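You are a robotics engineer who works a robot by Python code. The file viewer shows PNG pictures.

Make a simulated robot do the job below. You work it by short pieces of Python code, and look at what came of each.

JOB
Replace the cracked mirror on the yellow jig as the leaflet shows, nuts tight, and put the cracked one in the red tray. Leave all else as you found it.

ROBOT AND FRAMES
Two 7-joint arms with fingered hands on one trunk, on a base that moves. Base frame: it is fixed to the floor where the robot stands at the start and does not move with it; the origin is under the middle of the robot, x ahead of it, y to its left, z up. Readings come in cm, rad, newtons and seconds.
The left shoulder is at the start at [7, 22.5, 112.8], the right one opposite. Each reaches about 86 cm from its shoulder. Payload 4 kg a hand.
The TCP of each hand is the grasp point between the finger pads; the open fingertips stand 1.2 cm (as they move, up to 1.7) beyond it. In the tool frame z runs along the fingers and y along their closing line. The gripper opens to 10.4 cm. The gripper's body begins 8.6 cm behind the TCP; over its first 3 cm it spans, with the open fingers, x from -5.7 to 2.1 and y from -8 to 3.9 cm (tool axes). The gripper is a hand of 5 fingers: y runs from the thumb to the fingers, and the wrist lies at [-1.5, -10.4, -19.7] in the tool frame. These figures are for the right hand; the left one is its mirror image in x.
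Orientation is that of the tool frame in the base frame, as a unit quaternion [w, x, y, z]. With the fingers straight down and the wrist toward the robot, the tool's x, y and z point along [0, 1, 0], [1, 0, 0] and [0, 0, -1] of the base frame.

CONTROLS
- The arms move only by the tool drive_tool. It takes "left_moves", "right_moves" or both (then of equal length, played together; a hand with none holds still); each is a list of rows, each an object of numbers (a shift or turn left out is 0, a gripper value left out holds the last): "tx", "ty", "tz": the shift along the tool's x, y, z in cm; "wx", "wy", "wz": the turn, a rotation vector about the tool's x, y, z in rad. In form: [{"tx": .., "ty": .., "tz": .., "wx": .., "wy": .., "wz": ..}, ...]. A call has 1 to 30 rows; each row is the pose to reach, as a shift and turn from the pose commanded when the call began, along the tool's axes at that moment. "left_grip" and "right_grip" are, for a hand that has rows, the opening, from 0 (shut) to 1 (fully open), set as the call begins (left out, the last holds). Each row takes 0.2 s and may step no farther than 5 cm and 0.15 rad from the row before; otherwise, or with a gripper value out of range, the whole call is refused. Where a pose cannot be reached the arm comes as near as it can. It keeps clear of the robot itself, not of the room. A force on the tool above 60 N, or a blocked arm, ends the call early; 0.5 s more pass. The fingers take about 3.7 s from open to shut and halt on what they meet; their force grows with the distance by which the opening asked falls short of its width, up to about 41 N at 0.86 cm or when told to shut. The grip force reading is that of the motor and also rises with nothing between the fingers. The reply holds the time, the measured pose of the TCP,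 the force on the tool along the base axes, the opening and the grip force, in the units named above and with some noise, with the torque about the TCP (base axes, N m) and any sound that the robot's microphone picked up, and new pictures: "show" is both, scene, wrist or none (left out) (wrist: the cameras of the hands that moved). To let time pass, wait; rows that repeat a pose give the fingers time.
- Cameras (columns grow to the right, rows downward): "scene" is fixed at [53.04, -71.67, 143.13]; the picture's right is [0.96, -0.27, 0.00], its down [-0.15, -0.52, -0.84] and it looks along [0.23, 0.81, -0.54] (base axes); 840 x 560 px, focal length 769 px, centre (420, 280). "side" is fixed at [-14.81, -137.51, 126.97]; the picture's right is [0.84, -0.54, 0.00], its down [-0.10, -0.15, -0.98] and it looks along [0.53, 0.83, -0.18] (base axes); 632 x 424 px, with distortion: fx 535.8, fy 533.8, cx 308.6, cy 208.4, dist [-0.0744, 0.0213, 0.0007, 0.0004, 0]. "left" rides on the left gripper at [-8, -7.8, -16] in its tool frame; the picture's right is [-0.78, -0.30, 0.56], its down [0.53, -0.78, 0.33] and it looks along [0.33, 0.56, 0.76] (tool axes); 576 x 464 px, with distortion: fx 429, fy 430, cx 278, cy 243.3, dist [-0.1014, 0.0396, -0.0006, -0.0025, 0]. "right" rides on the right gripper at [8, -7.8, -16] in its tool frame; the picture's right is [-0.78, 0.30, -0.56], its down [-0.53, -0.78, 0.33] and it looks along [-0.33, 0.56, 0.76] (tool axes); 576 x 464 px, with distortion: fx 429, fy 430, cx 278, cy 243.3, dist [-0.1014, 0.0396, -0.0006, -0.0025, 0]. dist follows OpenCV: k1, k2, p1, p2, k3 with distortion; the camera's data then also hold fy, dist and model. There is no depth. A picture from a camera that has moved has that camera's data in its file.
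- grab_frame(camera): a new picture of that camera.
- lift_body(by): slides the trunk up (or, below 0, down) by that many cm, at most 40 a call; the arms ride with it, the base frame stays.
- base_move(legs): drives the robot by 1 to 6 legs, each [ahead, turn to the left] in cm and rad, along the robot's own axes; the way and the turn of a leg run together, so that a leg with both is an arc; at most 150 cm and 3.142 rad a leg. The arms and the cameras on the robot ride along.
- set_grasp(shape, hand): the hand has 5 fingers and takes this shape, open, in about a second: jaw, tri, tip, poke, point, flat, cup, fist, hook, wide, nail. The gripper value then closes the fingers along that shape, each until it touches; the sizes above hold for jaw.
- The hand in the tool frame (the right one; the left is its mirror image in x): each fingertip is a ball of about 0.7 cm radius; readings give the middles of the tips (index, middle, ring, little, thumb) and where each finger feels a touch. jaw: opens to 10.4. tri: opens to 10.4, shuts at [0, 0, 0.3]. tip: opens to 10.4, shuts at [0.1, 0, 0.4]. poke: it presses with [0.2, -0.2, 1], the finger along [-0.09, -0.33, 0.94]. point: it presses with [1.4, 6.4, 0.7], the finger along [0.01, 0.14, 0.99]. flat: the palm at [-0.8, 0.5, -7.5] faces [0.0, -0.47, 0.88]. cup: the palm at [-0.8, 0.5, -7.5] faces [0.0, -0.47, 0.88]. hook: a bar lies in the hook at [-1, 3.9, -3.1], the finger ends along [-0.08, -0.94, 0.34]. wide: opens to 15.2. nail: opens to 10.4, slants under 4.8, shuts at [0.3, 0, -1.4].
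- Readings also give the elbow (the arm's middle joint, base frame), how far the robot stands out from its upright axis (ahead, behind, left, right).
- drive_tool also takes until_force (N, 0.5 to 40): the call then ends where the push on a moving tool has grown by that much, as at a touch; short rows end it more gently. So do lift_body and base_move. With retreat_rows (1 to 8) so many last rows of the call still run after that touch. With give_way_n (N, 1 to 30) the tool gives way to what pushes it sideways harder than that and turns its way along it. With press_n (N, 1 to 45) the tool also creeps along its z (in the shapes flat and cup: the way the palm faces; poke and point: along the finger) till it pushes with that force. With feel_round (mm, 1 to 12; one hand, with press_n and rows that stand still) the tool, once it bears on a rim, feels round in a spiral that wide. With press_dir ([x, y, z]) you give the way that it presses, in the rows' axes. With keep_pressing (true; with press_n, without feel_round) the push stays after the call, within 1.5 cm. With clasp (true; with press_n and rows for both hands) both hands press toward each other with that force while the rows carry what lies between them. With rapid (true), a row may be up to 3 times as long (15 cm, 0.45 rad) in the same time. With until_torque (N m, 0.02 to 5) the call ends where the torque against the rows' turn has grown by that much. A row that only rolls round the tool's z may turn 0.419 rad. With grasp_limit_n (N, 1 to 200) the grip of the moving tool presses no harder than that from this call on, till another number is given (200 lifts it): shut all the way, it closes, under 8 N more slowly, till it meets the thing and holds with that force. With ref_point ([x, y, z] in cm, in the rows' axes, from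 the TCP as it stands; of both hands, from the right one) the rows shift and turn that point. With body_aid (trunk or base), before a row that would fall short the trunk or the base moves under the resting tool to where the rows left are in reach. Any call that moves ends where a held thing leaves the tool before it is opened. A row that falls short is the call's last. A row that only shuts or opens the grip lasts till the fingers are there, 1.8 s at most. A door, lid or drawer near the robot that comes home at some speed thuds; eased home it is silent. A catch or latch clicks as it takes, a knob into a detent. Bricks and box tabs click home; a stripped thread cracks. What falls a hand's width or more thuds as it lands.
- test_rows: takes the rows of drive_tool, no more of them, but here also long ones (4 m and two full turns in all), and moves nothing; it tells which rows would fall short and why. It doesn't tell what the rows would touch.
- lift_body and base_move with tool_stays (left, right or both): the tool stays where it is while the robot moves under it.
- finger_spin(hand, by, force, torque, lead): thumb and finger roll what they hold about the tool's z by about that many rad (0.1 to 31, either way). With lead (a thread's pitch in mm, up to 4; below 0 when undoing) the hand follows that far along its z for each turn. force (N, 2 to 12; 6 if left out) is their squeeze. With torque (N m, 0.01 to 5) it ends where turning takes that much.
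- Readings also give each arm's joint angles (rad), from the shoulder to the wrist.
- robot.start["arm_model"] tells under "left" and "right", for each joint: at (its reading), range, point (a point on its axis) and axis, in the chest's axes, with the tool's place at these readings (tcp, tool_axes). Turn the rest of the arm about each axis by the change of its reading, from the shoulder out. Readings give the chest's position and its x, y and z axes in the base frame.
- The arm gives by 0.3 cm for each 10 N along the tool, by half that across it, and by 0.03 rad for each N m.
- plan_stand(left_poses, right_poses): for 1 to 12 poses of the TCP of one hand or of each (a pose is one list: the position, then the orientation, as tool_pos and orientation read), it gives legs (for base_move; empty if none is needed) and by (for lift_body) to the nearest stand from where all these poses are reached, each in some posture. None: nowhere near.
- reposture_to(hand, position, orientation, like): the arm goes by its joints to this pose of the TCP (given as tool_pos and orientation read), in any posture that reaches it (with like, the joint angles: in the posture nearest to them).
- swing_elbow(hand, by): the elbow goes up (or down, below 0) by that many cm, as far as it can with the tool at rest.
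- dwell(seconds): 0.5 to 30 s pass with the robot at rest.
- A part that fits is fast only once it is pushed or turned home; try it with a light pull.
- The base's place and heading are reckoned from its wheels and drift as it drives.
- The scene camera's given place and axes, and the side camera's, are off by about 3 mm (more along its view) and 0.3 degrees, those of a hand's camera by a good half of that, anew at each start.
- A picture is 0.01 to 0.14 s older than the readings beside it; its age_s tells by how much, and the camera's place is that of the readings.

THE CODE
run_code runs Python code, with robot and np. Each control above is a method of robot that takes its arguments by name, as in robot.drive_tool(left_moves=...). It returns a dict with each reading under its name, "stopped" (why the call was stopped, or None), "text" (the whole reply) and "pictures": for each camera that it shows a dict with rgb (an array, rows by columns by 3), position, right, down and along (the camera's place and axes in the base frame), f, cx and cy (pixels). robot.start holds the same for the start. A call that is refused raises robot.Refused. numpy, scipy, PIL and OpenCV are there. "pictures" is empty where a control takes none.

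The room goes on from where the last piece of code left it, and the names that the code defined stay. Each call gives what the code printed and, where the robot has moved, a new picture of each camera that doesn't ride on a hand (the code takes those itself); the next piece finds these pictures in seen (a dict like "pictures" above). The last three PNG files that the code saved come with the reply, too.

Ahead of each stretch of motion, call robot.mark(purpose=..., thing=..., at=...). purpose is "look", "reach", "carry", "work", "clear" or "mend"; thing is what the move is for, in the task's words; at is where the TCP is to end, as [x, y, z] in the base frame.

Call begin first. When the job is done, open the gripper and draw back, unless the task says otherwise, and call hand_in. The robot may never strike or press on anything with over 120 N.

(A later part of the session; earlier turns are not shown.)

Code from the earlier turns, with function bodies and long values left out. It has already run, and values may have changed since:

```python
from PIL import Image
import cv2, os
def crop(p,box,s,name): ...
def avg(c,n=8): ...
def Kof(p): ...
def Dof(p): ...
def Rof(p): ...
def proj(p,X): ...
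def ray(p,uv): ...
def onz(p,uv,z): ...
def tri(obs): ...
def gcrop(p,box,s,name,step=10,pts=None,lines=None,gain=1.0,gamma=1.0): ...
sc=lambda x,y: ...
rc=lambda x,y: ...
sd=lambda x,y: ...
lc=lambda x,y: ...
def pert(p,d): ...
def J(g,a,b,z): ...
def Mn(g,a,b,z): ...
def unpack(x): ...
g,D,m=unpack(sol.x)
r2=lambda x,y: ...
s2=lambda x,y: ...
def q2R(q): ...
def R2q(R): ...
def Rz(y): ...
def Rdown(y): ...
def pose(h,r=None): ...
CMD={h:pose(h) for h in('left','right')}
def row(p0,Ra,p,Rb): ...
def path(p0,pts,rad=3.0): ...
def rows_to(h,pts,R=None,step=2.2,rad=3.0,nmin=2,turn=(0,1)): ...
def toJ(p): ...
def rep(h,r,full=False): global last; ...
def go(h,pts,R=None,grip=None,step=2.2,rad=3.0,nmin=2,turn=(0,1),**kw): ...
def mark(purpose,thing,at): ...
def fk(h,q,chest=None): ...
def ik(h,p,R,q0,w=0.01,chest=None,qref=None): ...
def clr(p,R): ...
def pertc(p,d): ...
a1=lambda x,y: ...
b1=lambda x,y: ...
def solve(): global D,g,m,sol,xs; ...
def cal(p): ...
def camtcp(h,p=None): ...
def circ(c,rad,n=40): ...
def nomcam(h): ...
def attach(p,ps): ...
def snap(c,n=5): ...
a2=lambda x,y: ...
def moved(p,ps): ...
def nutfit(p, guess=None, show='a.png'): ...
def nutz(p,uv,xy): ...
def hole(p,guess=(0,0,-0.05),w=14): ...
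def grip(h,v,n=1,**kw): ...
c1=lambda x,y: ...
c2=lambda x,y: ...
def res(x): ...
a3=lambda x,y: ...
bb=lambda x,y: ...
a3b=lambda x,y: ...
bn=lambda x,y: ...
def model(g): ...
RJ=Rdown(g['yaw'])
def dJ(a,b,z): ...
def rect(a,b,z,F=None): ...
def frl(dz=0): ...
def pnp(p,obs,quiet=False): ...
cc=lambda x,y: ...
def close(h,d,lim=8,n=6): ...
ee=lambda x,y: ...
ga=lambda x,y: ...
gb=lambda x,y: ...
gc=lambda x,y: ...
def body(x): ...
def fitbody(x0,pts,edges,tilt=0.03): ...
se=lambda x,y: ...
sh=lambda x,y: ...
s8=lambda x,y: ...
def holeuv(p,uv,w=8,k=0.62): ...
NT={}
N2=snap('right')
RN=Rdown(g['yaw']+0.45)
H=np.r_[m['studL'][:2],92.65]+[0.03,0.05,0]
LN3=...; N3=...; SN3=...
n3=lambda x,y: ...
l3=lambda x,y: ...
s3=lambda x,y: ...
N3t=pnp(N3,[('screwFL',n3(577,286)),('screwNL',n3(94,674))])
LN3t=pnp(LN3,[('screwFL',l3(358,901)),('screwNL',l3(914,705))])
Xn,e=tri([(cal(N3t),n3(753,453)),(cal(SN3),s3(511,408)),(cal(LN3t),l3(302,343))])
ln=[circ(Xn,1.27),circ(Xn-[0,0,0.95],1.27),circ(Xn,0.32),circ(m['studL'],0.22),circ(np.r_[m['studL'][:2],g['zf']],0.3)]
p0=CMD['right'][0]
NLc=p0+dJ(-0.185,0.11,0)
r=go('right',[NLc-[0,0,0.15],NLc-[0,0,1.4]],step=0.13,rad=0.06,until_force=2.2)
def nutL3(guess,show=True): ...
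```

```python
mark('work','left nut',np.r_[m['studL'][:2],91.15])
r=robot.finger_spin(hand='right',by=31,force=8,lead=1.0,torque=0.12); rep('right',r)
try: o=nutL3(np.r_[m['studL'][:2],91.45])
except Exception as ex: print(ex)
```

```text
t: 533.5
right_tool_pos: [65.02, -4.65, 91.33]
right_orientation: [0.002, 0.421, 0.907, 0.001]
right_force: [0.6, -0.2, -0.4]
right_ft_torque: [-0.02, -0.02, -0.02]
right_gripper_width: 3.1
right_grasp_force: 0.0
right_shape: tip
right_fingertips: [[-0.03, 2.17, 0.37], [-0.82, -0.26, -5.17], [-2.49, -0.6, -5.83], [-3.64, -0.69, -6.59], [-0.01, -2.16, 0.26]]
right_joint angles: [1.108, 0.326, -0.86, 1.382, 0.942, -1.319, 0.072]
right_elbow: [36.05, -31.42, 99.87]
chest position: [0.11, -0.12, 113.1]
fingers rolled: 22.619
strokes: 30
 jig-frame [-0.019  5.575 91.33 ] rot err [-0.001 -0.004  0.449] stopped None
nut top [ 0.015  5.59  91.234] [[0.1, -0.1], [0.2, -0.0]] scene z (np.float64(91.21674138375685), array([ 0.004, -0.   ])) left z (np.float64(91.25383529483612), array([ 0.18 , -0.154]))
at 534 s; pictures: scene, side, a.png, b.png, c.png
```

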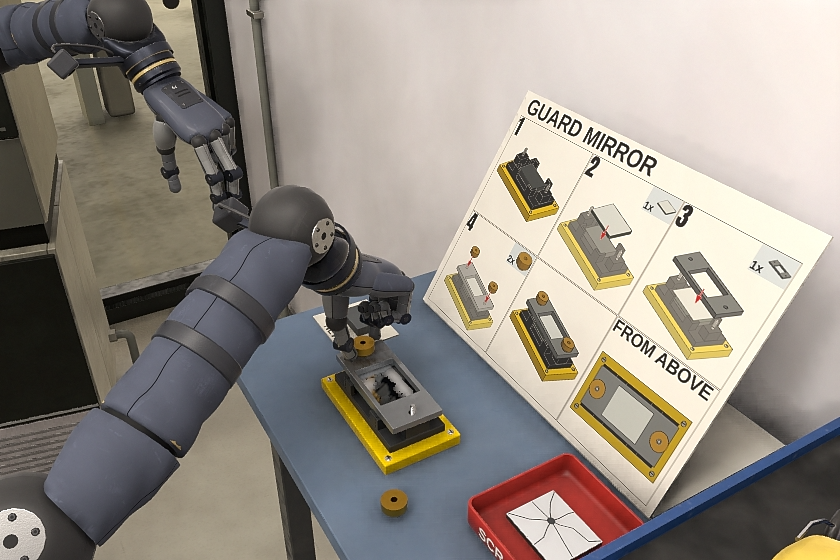

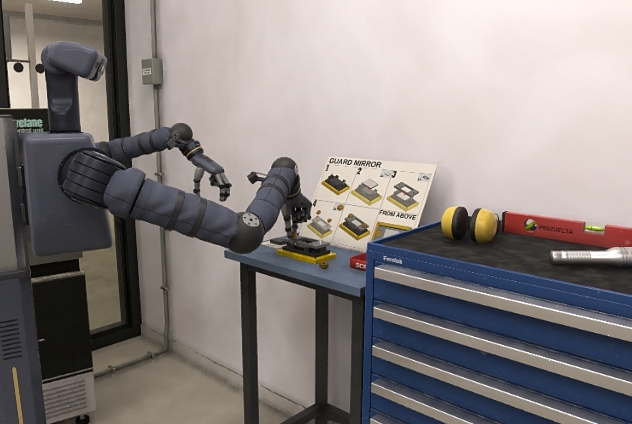

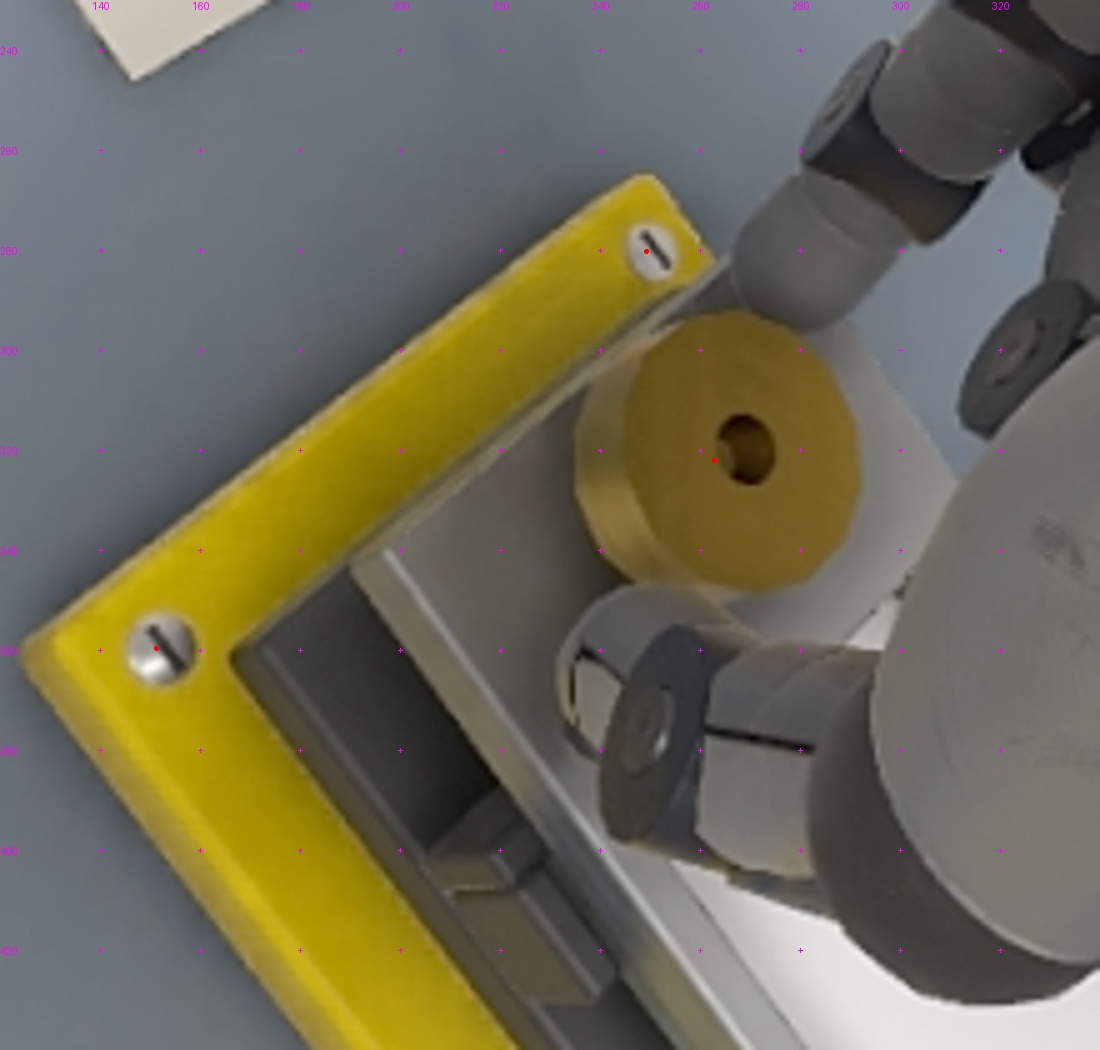

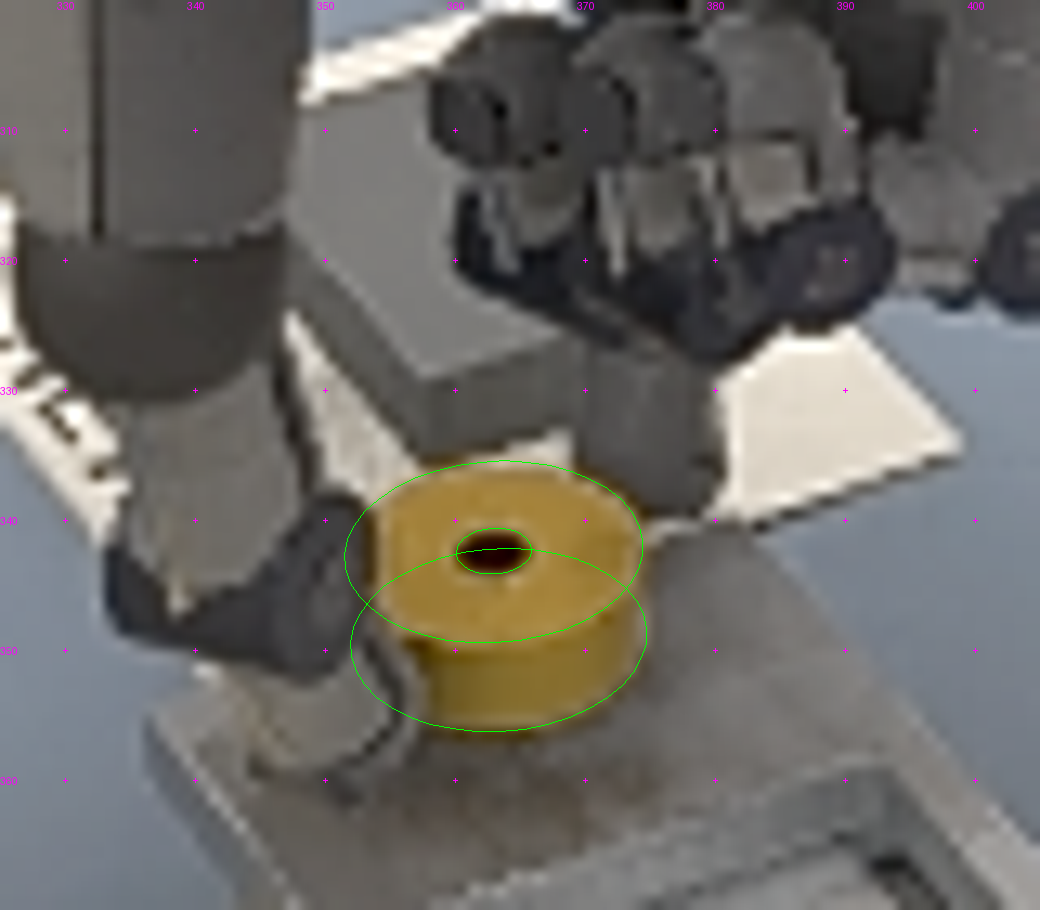

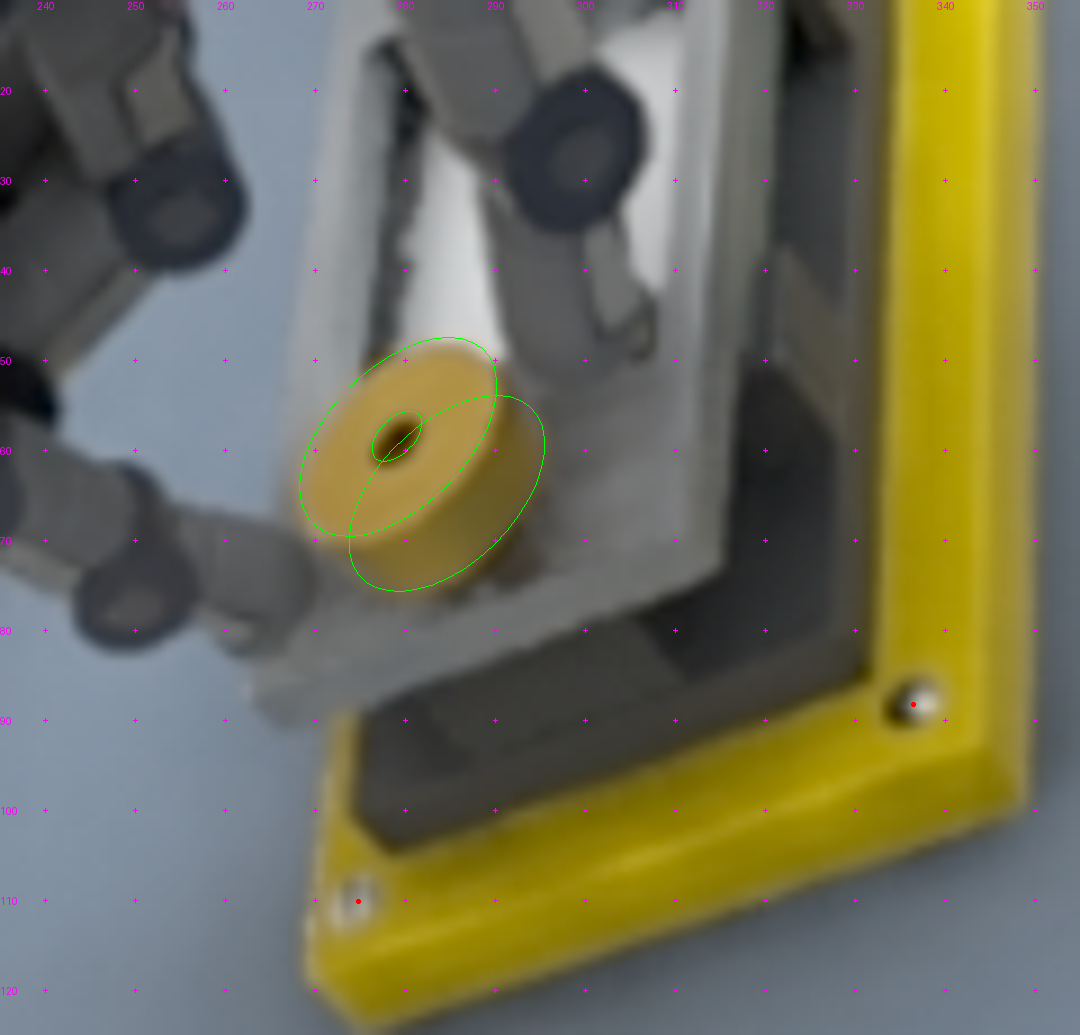

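```python
CMD['right']=(pose('right')[0],RN)
r=robot.drive_tool(right_moves=[dict(tz=0.13)]); last=r
r=robot.finger_spin(hand='right',by=10,force=12,lead=1.0,torque=0.2); rep('right',r)
try: o=nutL3(np.r_[m['studL'][:2],91.2])
except Exception as ex: print(ex)
```

```text
t: 556.8
right_tool_pos: [65.01, -4.49, 90.9]
right_orientation: [0.0, 0.41, 0.912, 0.002]
right_force: [1.0, 0.0, 2.7]
right_mean force: [-0.95, 1.43, 1.88]
right_ft_torque: [-0.04, 0.03, 0.01]
right_gripper_width: 3.02
right_grasp_force: 0.1
right_shape: tip
right_fingertips: [[0.08, 2.05, 0.39], [-0.85, -0.2, -5.91], [-2.49, -0.37, -6.58], [-3.66, -0.6, -7.04], [-0.41, -2.39, 0.23]]
right_touch: [-, -, -, -, [-0.09, -2.68, 1.3]]
right_joint angles: [1.096, 0.316, -0.843, 1.37, 0.948, -1.319, 0.03]
right_elbow: [36.1, -31.3, 99.58]
chest position: [0.08, -0.09, 113.1]
fingers rolled: 1.868
strokes: 4
stopped: the twist at the wrist rose to the torque asked for
 jig-frame [ 0.011  5.733 90.9  ] rot err [ 0.003 -0.003  0.473] stopped the twist at the wrist rose to the torque asked for
nut top [ 0.027  5.627 91.172] [[0.0, -0.0], [0.0, -0.0]] scene z (np.float64(91.20142591137554), array([-0.085,  0.005])) left z (np.float64(91.16182484509235), array([ 0.331, -0.284]))
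at 557 s; pictures: scene, side, a.png, b.png, c.png
```

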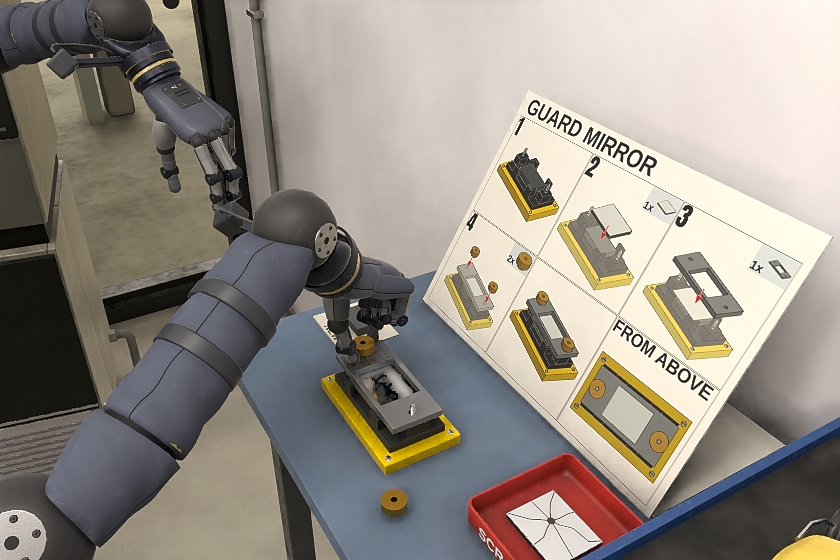

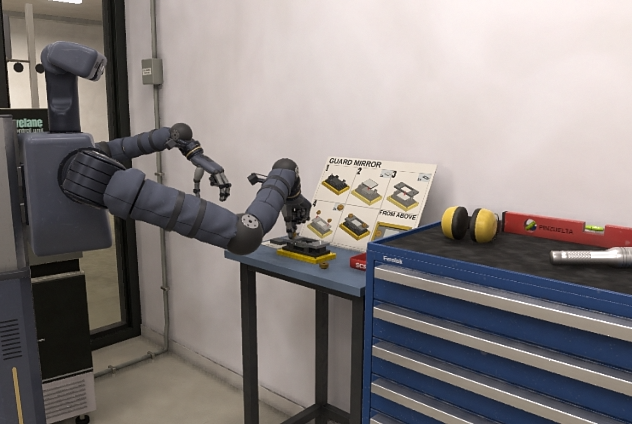

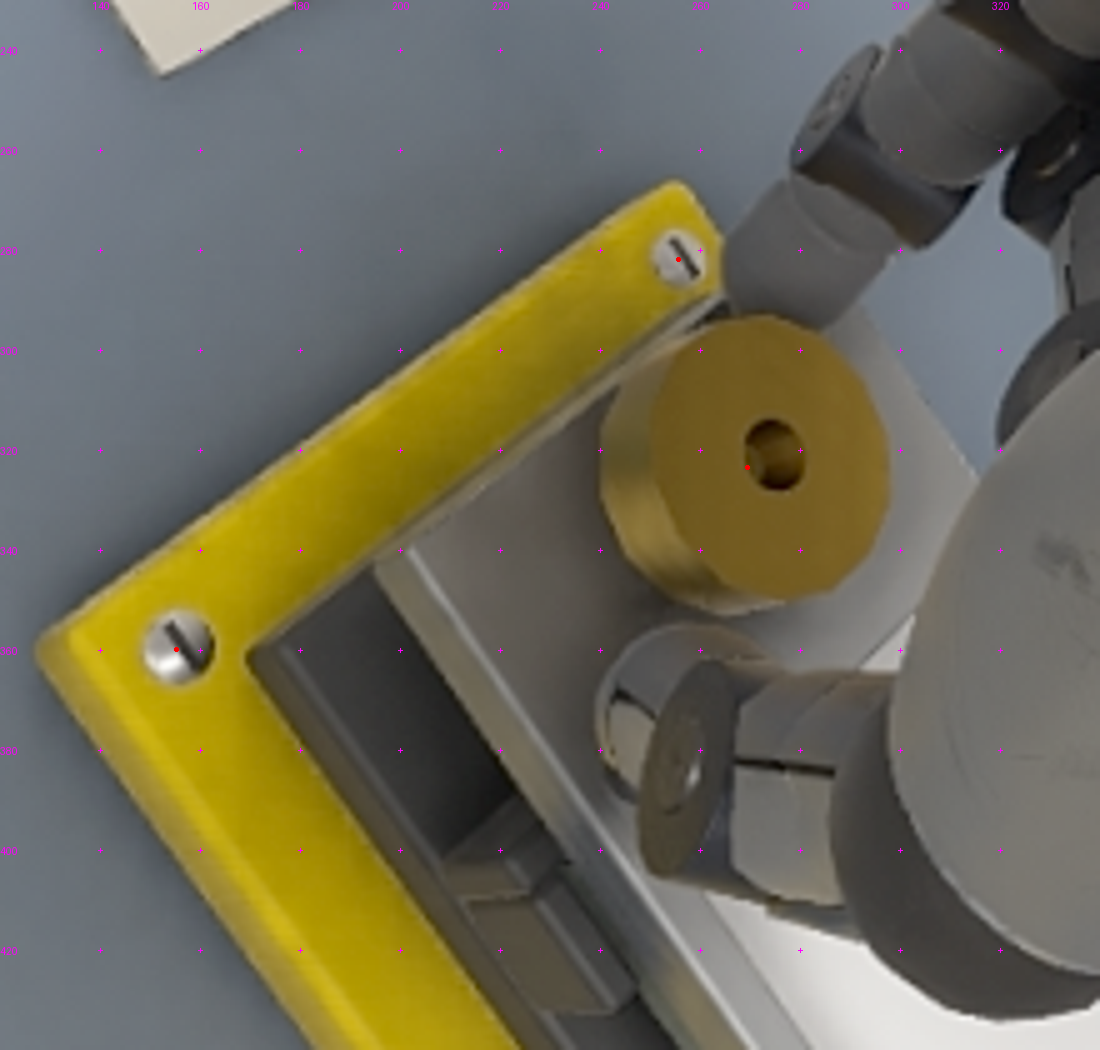

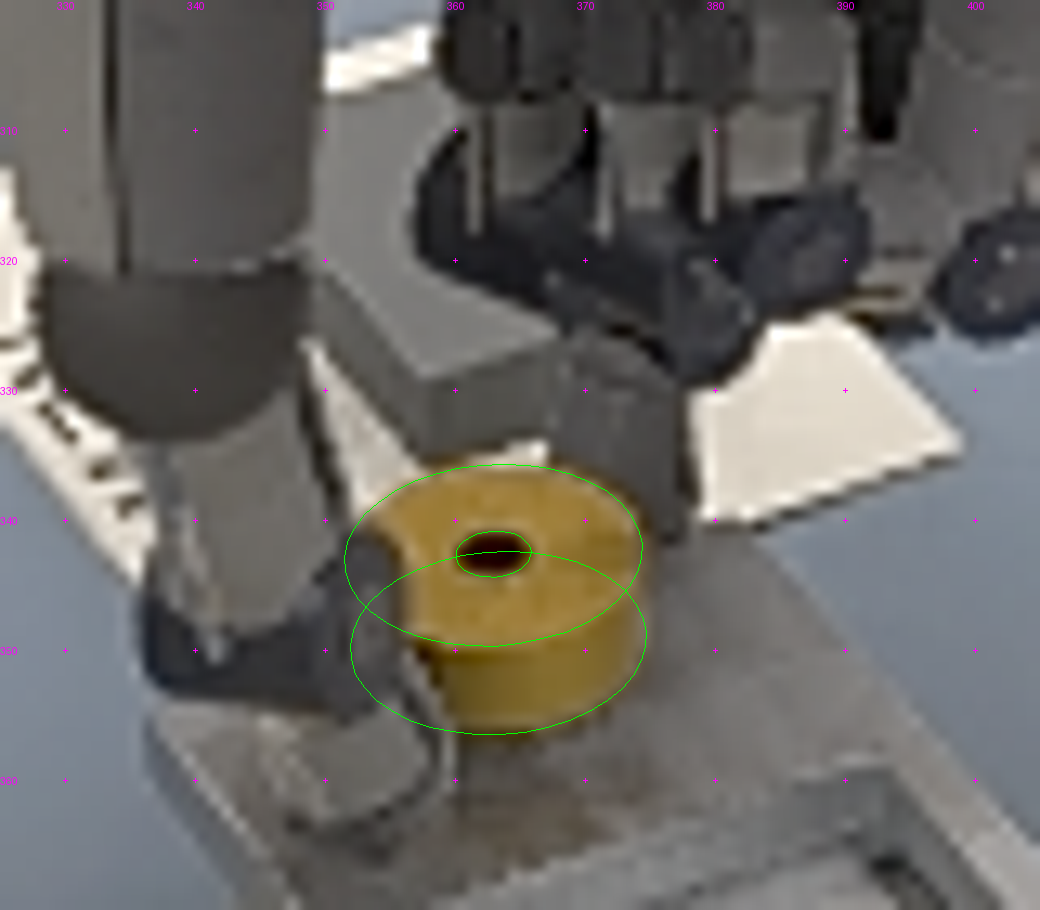

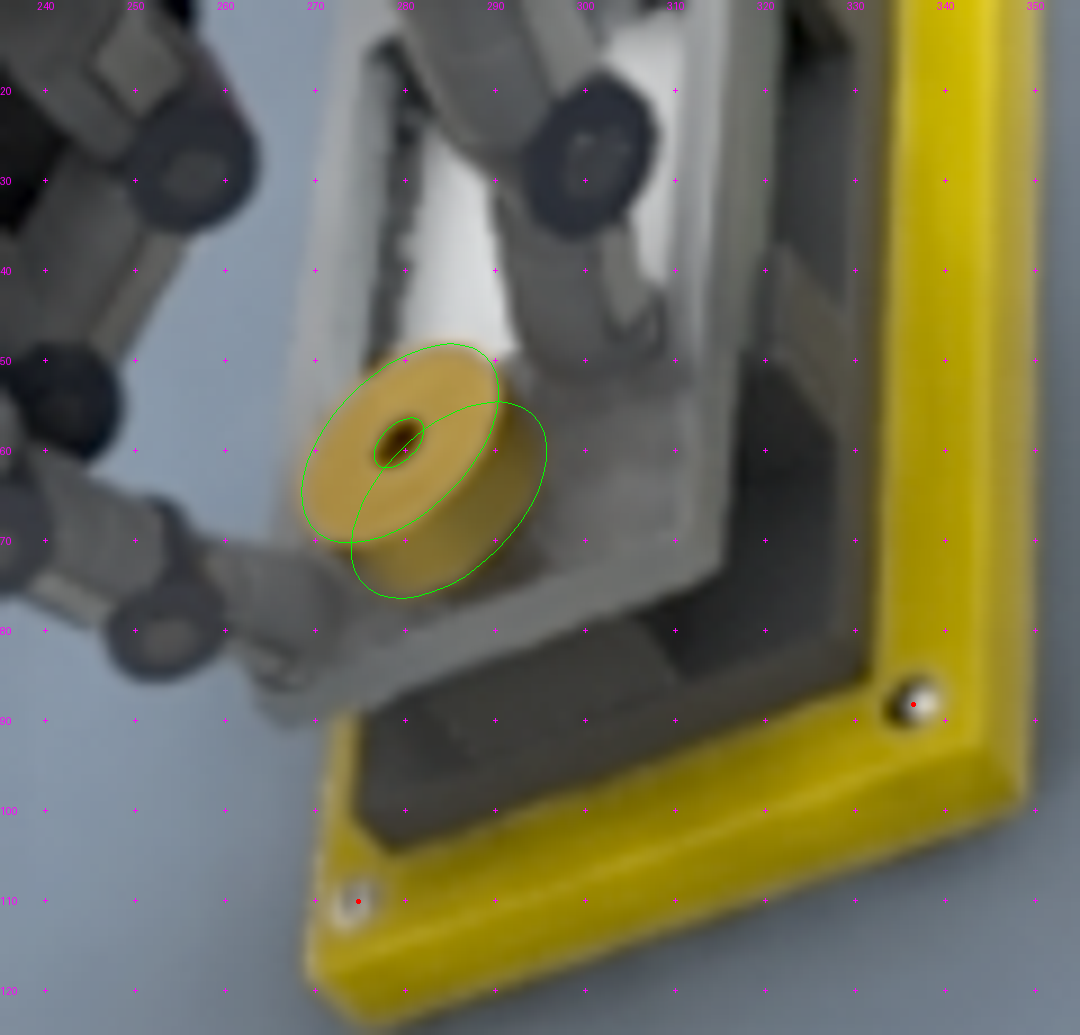

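```python
Nt=pnp(o[0],[('screwFL',n3(680,257)),('screwNL',n3(178,647)),('nutL',n3(774,455))])
d=np.r_[m['nutL'][:2],91.15]-Nt['tool'][0]; print(d)
CMD['right']=pose('right')
r=close('right',d,lim=14,n=4); T0=snap('right'); tq0=r['right_ft_torque']
r=robot.drive_tool(right_moves=[dict(wz=0.03*i) for i in range(1,19)],until_torque=0.2); rep('right',r); T1=snap('right')
def topview(p,c,name=None,s=250):
    u=np.linspace(-1.7,1.7,int(3.4*s)); A,B=np.meshgrid(u,-u); Q=np.c_[c[0]+A.ravel(),c[1]+B.ravel(),np.full(A.size,c[2])]
    uv=proj(cal(p),Q)+(holeuv(p,proj(cal(p),c)[0],12)-proj(cal(p),c)[0])-0.5
    im=cv2.remap(p['rgb'],uv[:,0].reshape(A.shape).astype(np.float32),uv[:,1].reshape(A.shape).astype(np.float32),cv2.INTER_CUBIC)
    return (255*(im/255.)**0.6).astype(np.uint8)
Image.fromarray(np.concatenate([topview(T0,m['nutL'],s=170),topview(T1,m['nutL'],s=170)],1)).save('a.png')
gcrop(cal(T1),(120,230,340,440),5,'b.png',step=20,gamma=0.7)
```

```text
pnp [-0.019  5.717 90.957] [ 0.003 -0.     0.473] sd [0.039 0.014 0.064] res [-0.3  0.2 -0.2 -0.   0.4 -0.1]
[ 0.049 -0.114  0.193]
t: 558.1
right_tool_pos: [65.12, -4.72, 90.99]
right_orientation: [0.001, 0.41, 0.912, 0.003]
right_force: [1.0, 0.0, 0.4]
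right_mean force: [0.54, 0.63, 0.13]
right_ft_torque: [-0.01, -0.03, -0.06]
right_gripper_width: 2.13
right_grasp_force: 14.3
right_shape: tip
right_fingertips: [[0.02, 1.68, 0.49], [-0.83, -0.42, -5.27], [-2.4, -0.7, -5.94], [-3.6, -0.72, -6.47], [0.11, -1.84, 0.26]]
right_touch: [[0.08, 1.28, 0.41], -, -, -, [0.04, -1.35, 0.25]]
right_joint angles: [1.096, 0.319, -0.841, 1.37, 0.948, -1.321, 0.03]
right_elbow: [36.1, -31.3, 99.58]
right joints allow a turn about the tool's z of: [2.269, -1.222]
chest position: [0.13, -0.11, 113.1]
 jig-frame [ 0.06   5.483 90.99 ] rot err [ 0.004 -0.005  0.473] stopped None
t: 564.7
right_tool_pos: [65.06, -4.59, 91.09]
right_orientation: [-0.001, 0.632, 0.775, 0.002]
right_force: [-0.6, 0.0, 0.4]
right_ft_torque: [0.0, 0.0, 0.22]
right_gripper_width: 1.93
right_grasp_force: 14.1
right_shape: tip
right_fingertips: [[0.08, 1.47, 0.36], [-0.81, -0.25, -5.86], [-2.48, -0.38, -6.52], [-3.61, -0.49, -6.98], [0.0, -1.77, 0.23]]
right_touch: [[0.07, 1.1, 0.38], -, -, -, [0.12, -1.25, 0.22]]
right_joint angles: [1.077, 0.262, -0.876, 1.466, 0.585, -1.484, 0.627]
right_elbow: [35.94, -29.64, 98.77]
right joints allow a turn about the tool's z of: [1.745, -1.745]
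chest position: [0.1, -0.11, 113.1]
stopped in row 18 (right hand): the torque grew by the amount asked; the commanded pose is now the measured one
 jig-frame [ 0.035  5.623 91.09 ] rot err [ 0.004 -0.001 -0.051] stopped stopped in row 18 (right hand): the torque grew by the amount asked; the commanded pose is now the measured one
at 565 s; pictures: scene, side, a.png, b.png
```

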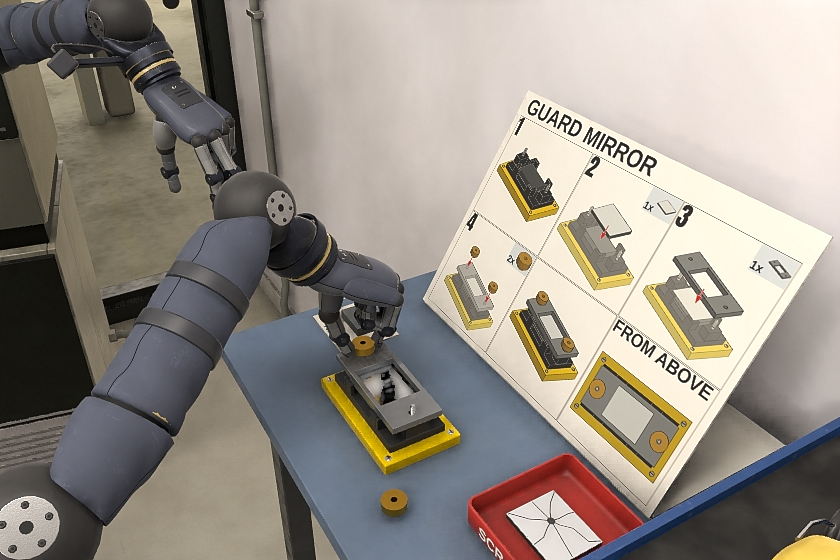

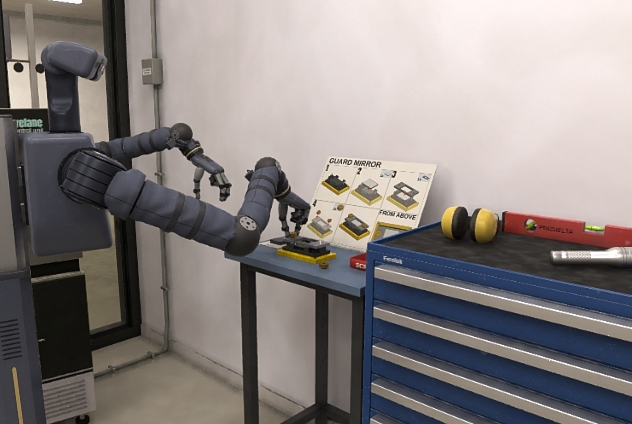

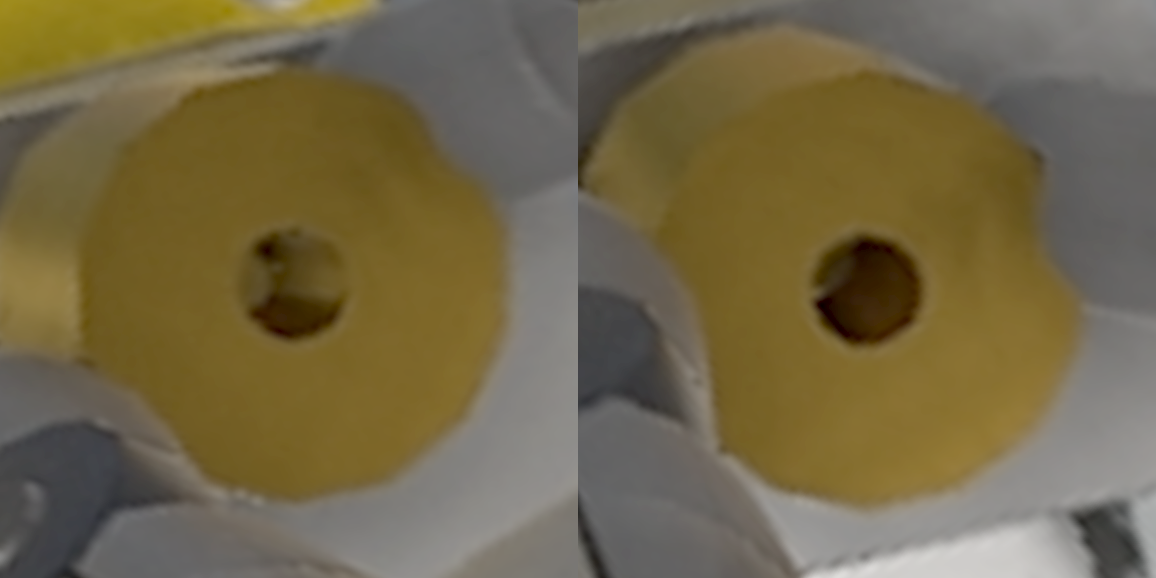

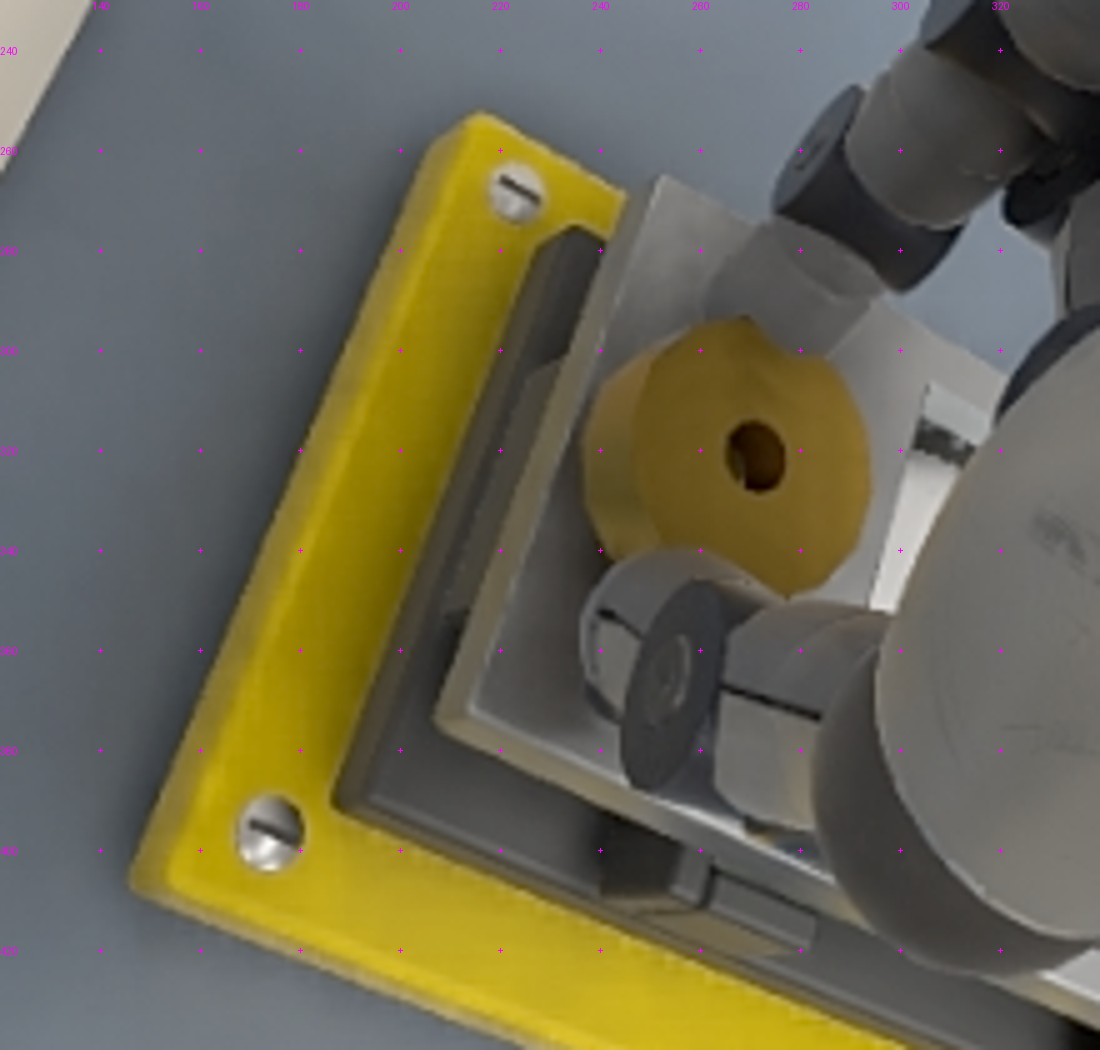

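```python
CMD['right']=pose('right'); p0=CMD['right'][0]
mark('clear','left nut',p0+[0,0,4])
r=grip('right',0.38,grasp_limit_n=8)
mark('reach','right nut',NT['R'])
tg=np.r_[NT['R'][:2],86.36]
r=go('right',[p0+[0,0,4.5],np.r_[tg[:2],95],tg+[0,0,2.2]],RJ,step=1.8,rad=4)
M1=snap('right')
gcrop(cal(M1),(100,40,400,400),3.2,'a.png',step=20,pts=[v for k,v in m.items() if k[0] in 's']+[NT['R']])
```

```text
t: 566.2
right_tool_pos: [65.06, -4.58, 91.1]
right_orientation: [-0.001, 0.635, 0.773, 0.001]
right_force: [1.4, 0.4, -0.2]
right_mean force: [-0.01, 0.14, -0.04]
right_ft_torque: [0.03, 0.0, -0.02]
right_gripper_width: 4.1
right_grasp_force: 0.0
right_shape: tip
right_fingertips: [[0.1, 2.7, 0.43], [-0.81, -0.39, -4.8], [-2.54, -0.65, -5.75], [-3.72, -0.67, -6.36], [-0.01, -2.76, 0.34]]
right_joint angles: [1.077, 0.262, -0.876, 1.466, 0.581, -1.485, 0.634]
right_elbow: [35.99, -29.61, 98.69]
right joints allow a turn about the tool's z of: [1.745, -1.745]
chest position: [0.1, -0.1, 113.1]
 jig-frame [ 0.037  5.633 91.1  ] rot err [ 0.003  0.    -0.058] stopped None
t: 569.8
right_tool_pos: [63.81, -23.1, 88.71]
right_orientation: [0.002, 0.613, 0.79, -0.001]
right_force: [0.5, 0.4, 0.1]
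right_ft_torque: [0.0, 0.03, 0.0]
right_gripper_width: 4.12
right_grasp_force: 0.2
right_shape: tip
right_fingertips: [[0.1, 2.7, 0.43], [-0.89, -0.38, -4.7], [-2.54, -0.72, -5.53], [-3.69, -0.76, -6.21], [-0.01, -2.76, 0.34]]
right_joint angles: [0.899, 0.661, -0.682, 1.599, 0.812, -1.347, 0.319]
right_elbow: [28.8, -41.73, 97.86]
right joints allow a turn about the tool's z of: [2.618, -1.745]
chest position: [0.01, 0.09, 113.03]
 jig-frame [ -5.811 -11.984  88.71 ] rot err [-0.004 -0.002 -0.002] stopped None
at 570 s; pictures: scene, side, a.png
```

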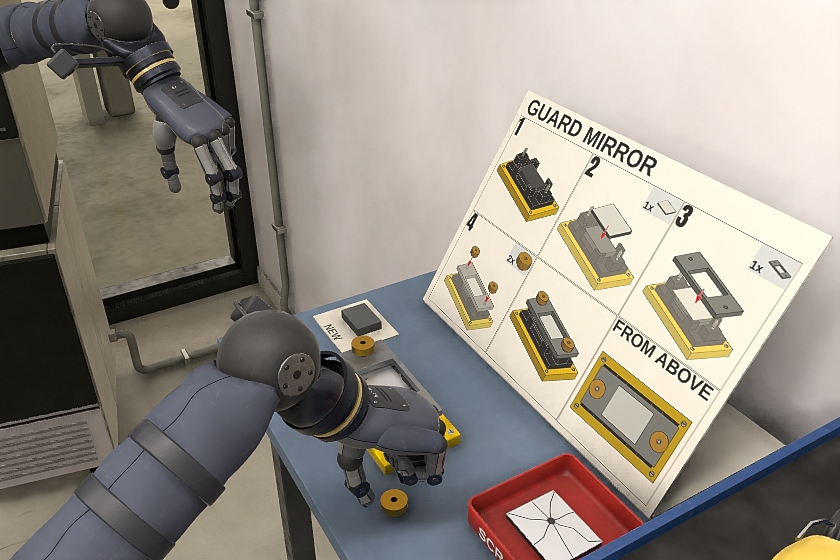

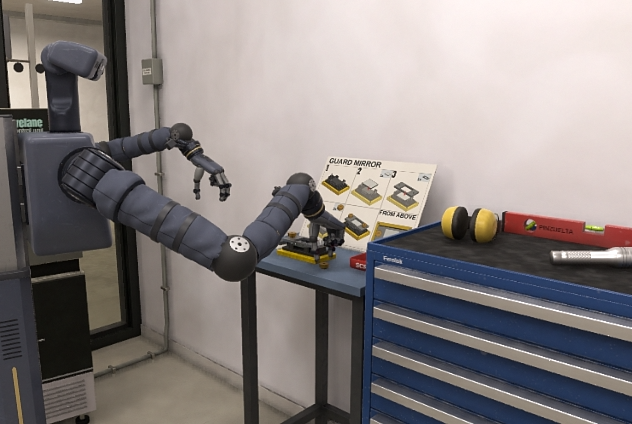

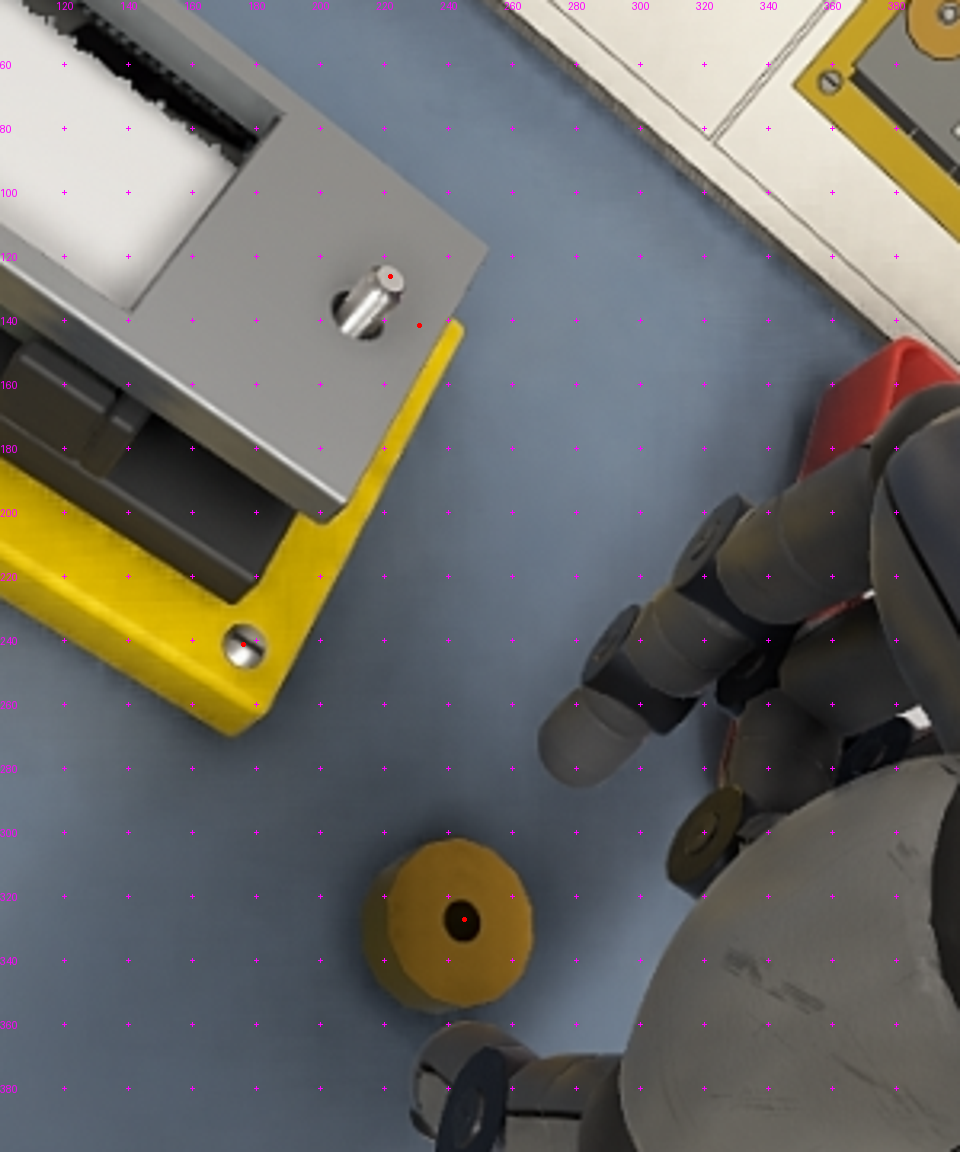

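```python
m1=lambda x,y:(100+x/3.2,40+y/3.2)
M1t=pnp(M1,[('studR',m1(389,279)),('screwNR',m1(244,646)),(NT['R'],m1(462,921))])
off=CMD['right'][0]-M1t['tool'][0]
r=go('right',[np.r_[NT['R'][:2],86.3]+off],step=0.6,until_force=3)
M2=snap('right'); uv=hole(M2,w=11)[0]; d=M2['tool'][1].T@(onz(cal(M2),uv,NT['R'][2])-M2['tool'][0]); print(uv,d)
if not r['stopped'] and np.linalg.norm(uv-[271.5,320.3])<3.5:
    r=close('right',np.zeros(3),lim=8,n=4)
    p0=CMD['right'][0]; H=np.r_[m['studR'][:2],92.6]+off
    if r['right_gripper_width']>1.5 and 'right_touch' in r:
        mark('carry','right nut',np.r_[m['studR'][:2],91.55])
        r=go('right',[np.r_[p0[:2],95.5],np.r_[H[:2],95.5],H],RJ,step=1.5,rad=4)
        M3=snap('right'); SM3=snap('scene'); print(hole(M3,w=11))
        gcrop(cal(M3),(120,230,340,464),5,'a.png',step=20,pts=[v for k,v in m.items() if k[0] in 's'],gamma=0.7)
        gcrop(cal(SM3),(370,355,450,425),13,'b.png',gamma=0.7,pts=[m['studR']])
        gcrop(cal(M3),(0,130,200,330),5,'c.png',step=20,pts=[m['nutL'],m['screwNL']],gamma=0.7)
```

```text
pnp [ -5.811 -11.973  88.769] [-0.004 -0.002 -0.002] sd [0.034 0.014 0.046] res [ 0.1  0.  -0.3 -0.   0.2 -0. ]
t: 571.5
right_tool_pos: [63.81, -23.07, 86.24]
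right_orientation: [0.002, 0.613, 0.79, -0.001]
right_force: [-0.7, 1.0, 0.2]
right_ft_torque: [0.03, -0.03, 0.05]
right_gripper_width: 4.12
right_grasp_force: 0.0
right_shape: tip
right_fingertips: [[0.0, 2.73, 0.39], [-0.89, -0.38, -4.7], [-2.54, -0.72, -5.53], [-3.69, -0.76, -6.21], [-0.01, -2.76, 0.34]]
right_touch: [[0.37, 2.97, 1.16], -, -, -, -]
right_joint angles: [0.855, 0.658, -0.689, 1.581, 0.789, -1.293, 0.312]
right_elbow: [28.49, -41.58, 96.73]
right joints allow a turn about the tool's z of: [1.396, -1.745]
chest position: [0.01, 0.09, 113.03]
 jig-frame [ -5.803 -11.955  86.24 ] rot err [-0.004 -0.002 -0.002] stopped None
[270.661 318.65 ] [ 0.106 -0.034 -0.189]
t: 573.8
right_tool_pos: [63.76, -23.05, 86.24]
right_orientation: [0.003, 0.613, 0.79, 0.0]
right_force: [0.9, 0.2, 0.0]
right_mean force: [0.03, 0.16, 1.06]
right_ft_torque: [-0.01, -0.01, -0.02]
right_gripper_width: 1.89
right_grasp_force: 8.1
right_shape: tip
right_fingertips: [[0.02, 1.44, 0.42], [-0.94, -0.41, -5.64], [-2.54, -0.63, -6.38], [-3.6, -0.71, -6.86], [-0.01, -1.93, 0.3]]
right_touch: [[0.14, 1.12, 0.58], -, -, -, [0.08, -1.28, 0.31]]
right_joint angles: [0.855, 0.658, -0.689, 1.585, 0.789, -1.293, 0.314]
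right_elbow: [28.49, -41.58, 96.73]
right joints allow a turn about the tool's z of: [1.396, -1.745]
chest position: [-0.0, 0.09, 113.03]
 jig-frame [ -5.847 -11.923  86.24 ] rot err [-0.004 -0.005 -0.002] stopped None
t: 576.8
right_tool_pos: [67.84, -15.47, 92.36]
right_orientation: [0.002, 0.613, 0.79, -0.001]
right_force: [0.5, -0.3, -0.3]
right_ft_torque: [-0.02, 0.01, 0.03]
right_gripper_width: 1.89
right_grasp_force: 7.6
right_shape: tip
right_fingertips: [[-0.03, 1.52, 0.5], [-0.91, -0.3, -5.99], [-2.53, -0.51, -6.51], [-3.7, -0.61, -7.08], [-0.01, -1.93, 0.3]]
right_touch: [[-0.02, 1.04, 0.38], -, -, -, [-0.01, -1.3, 0.24]]
right_joint angles: [1.072, 0.438, -0.749, 1.419, 0.731, -1.415, 0.36]
right_elbow: [34.48, -35.43, 99.84]
right joints allow a turn about the tool's z of: [1.92, -1.396]
chest position: [0.02, 0.09, 113.03]
 jig-frame [ 0.002 -5.606 92.36 ] rot err [-0.004 -0.002 -0.002] stopped None
(array([270.628, 320.793]), np.int32(125))
at 577 s; pictures: scene, side, a.png, b.png, c.png
```

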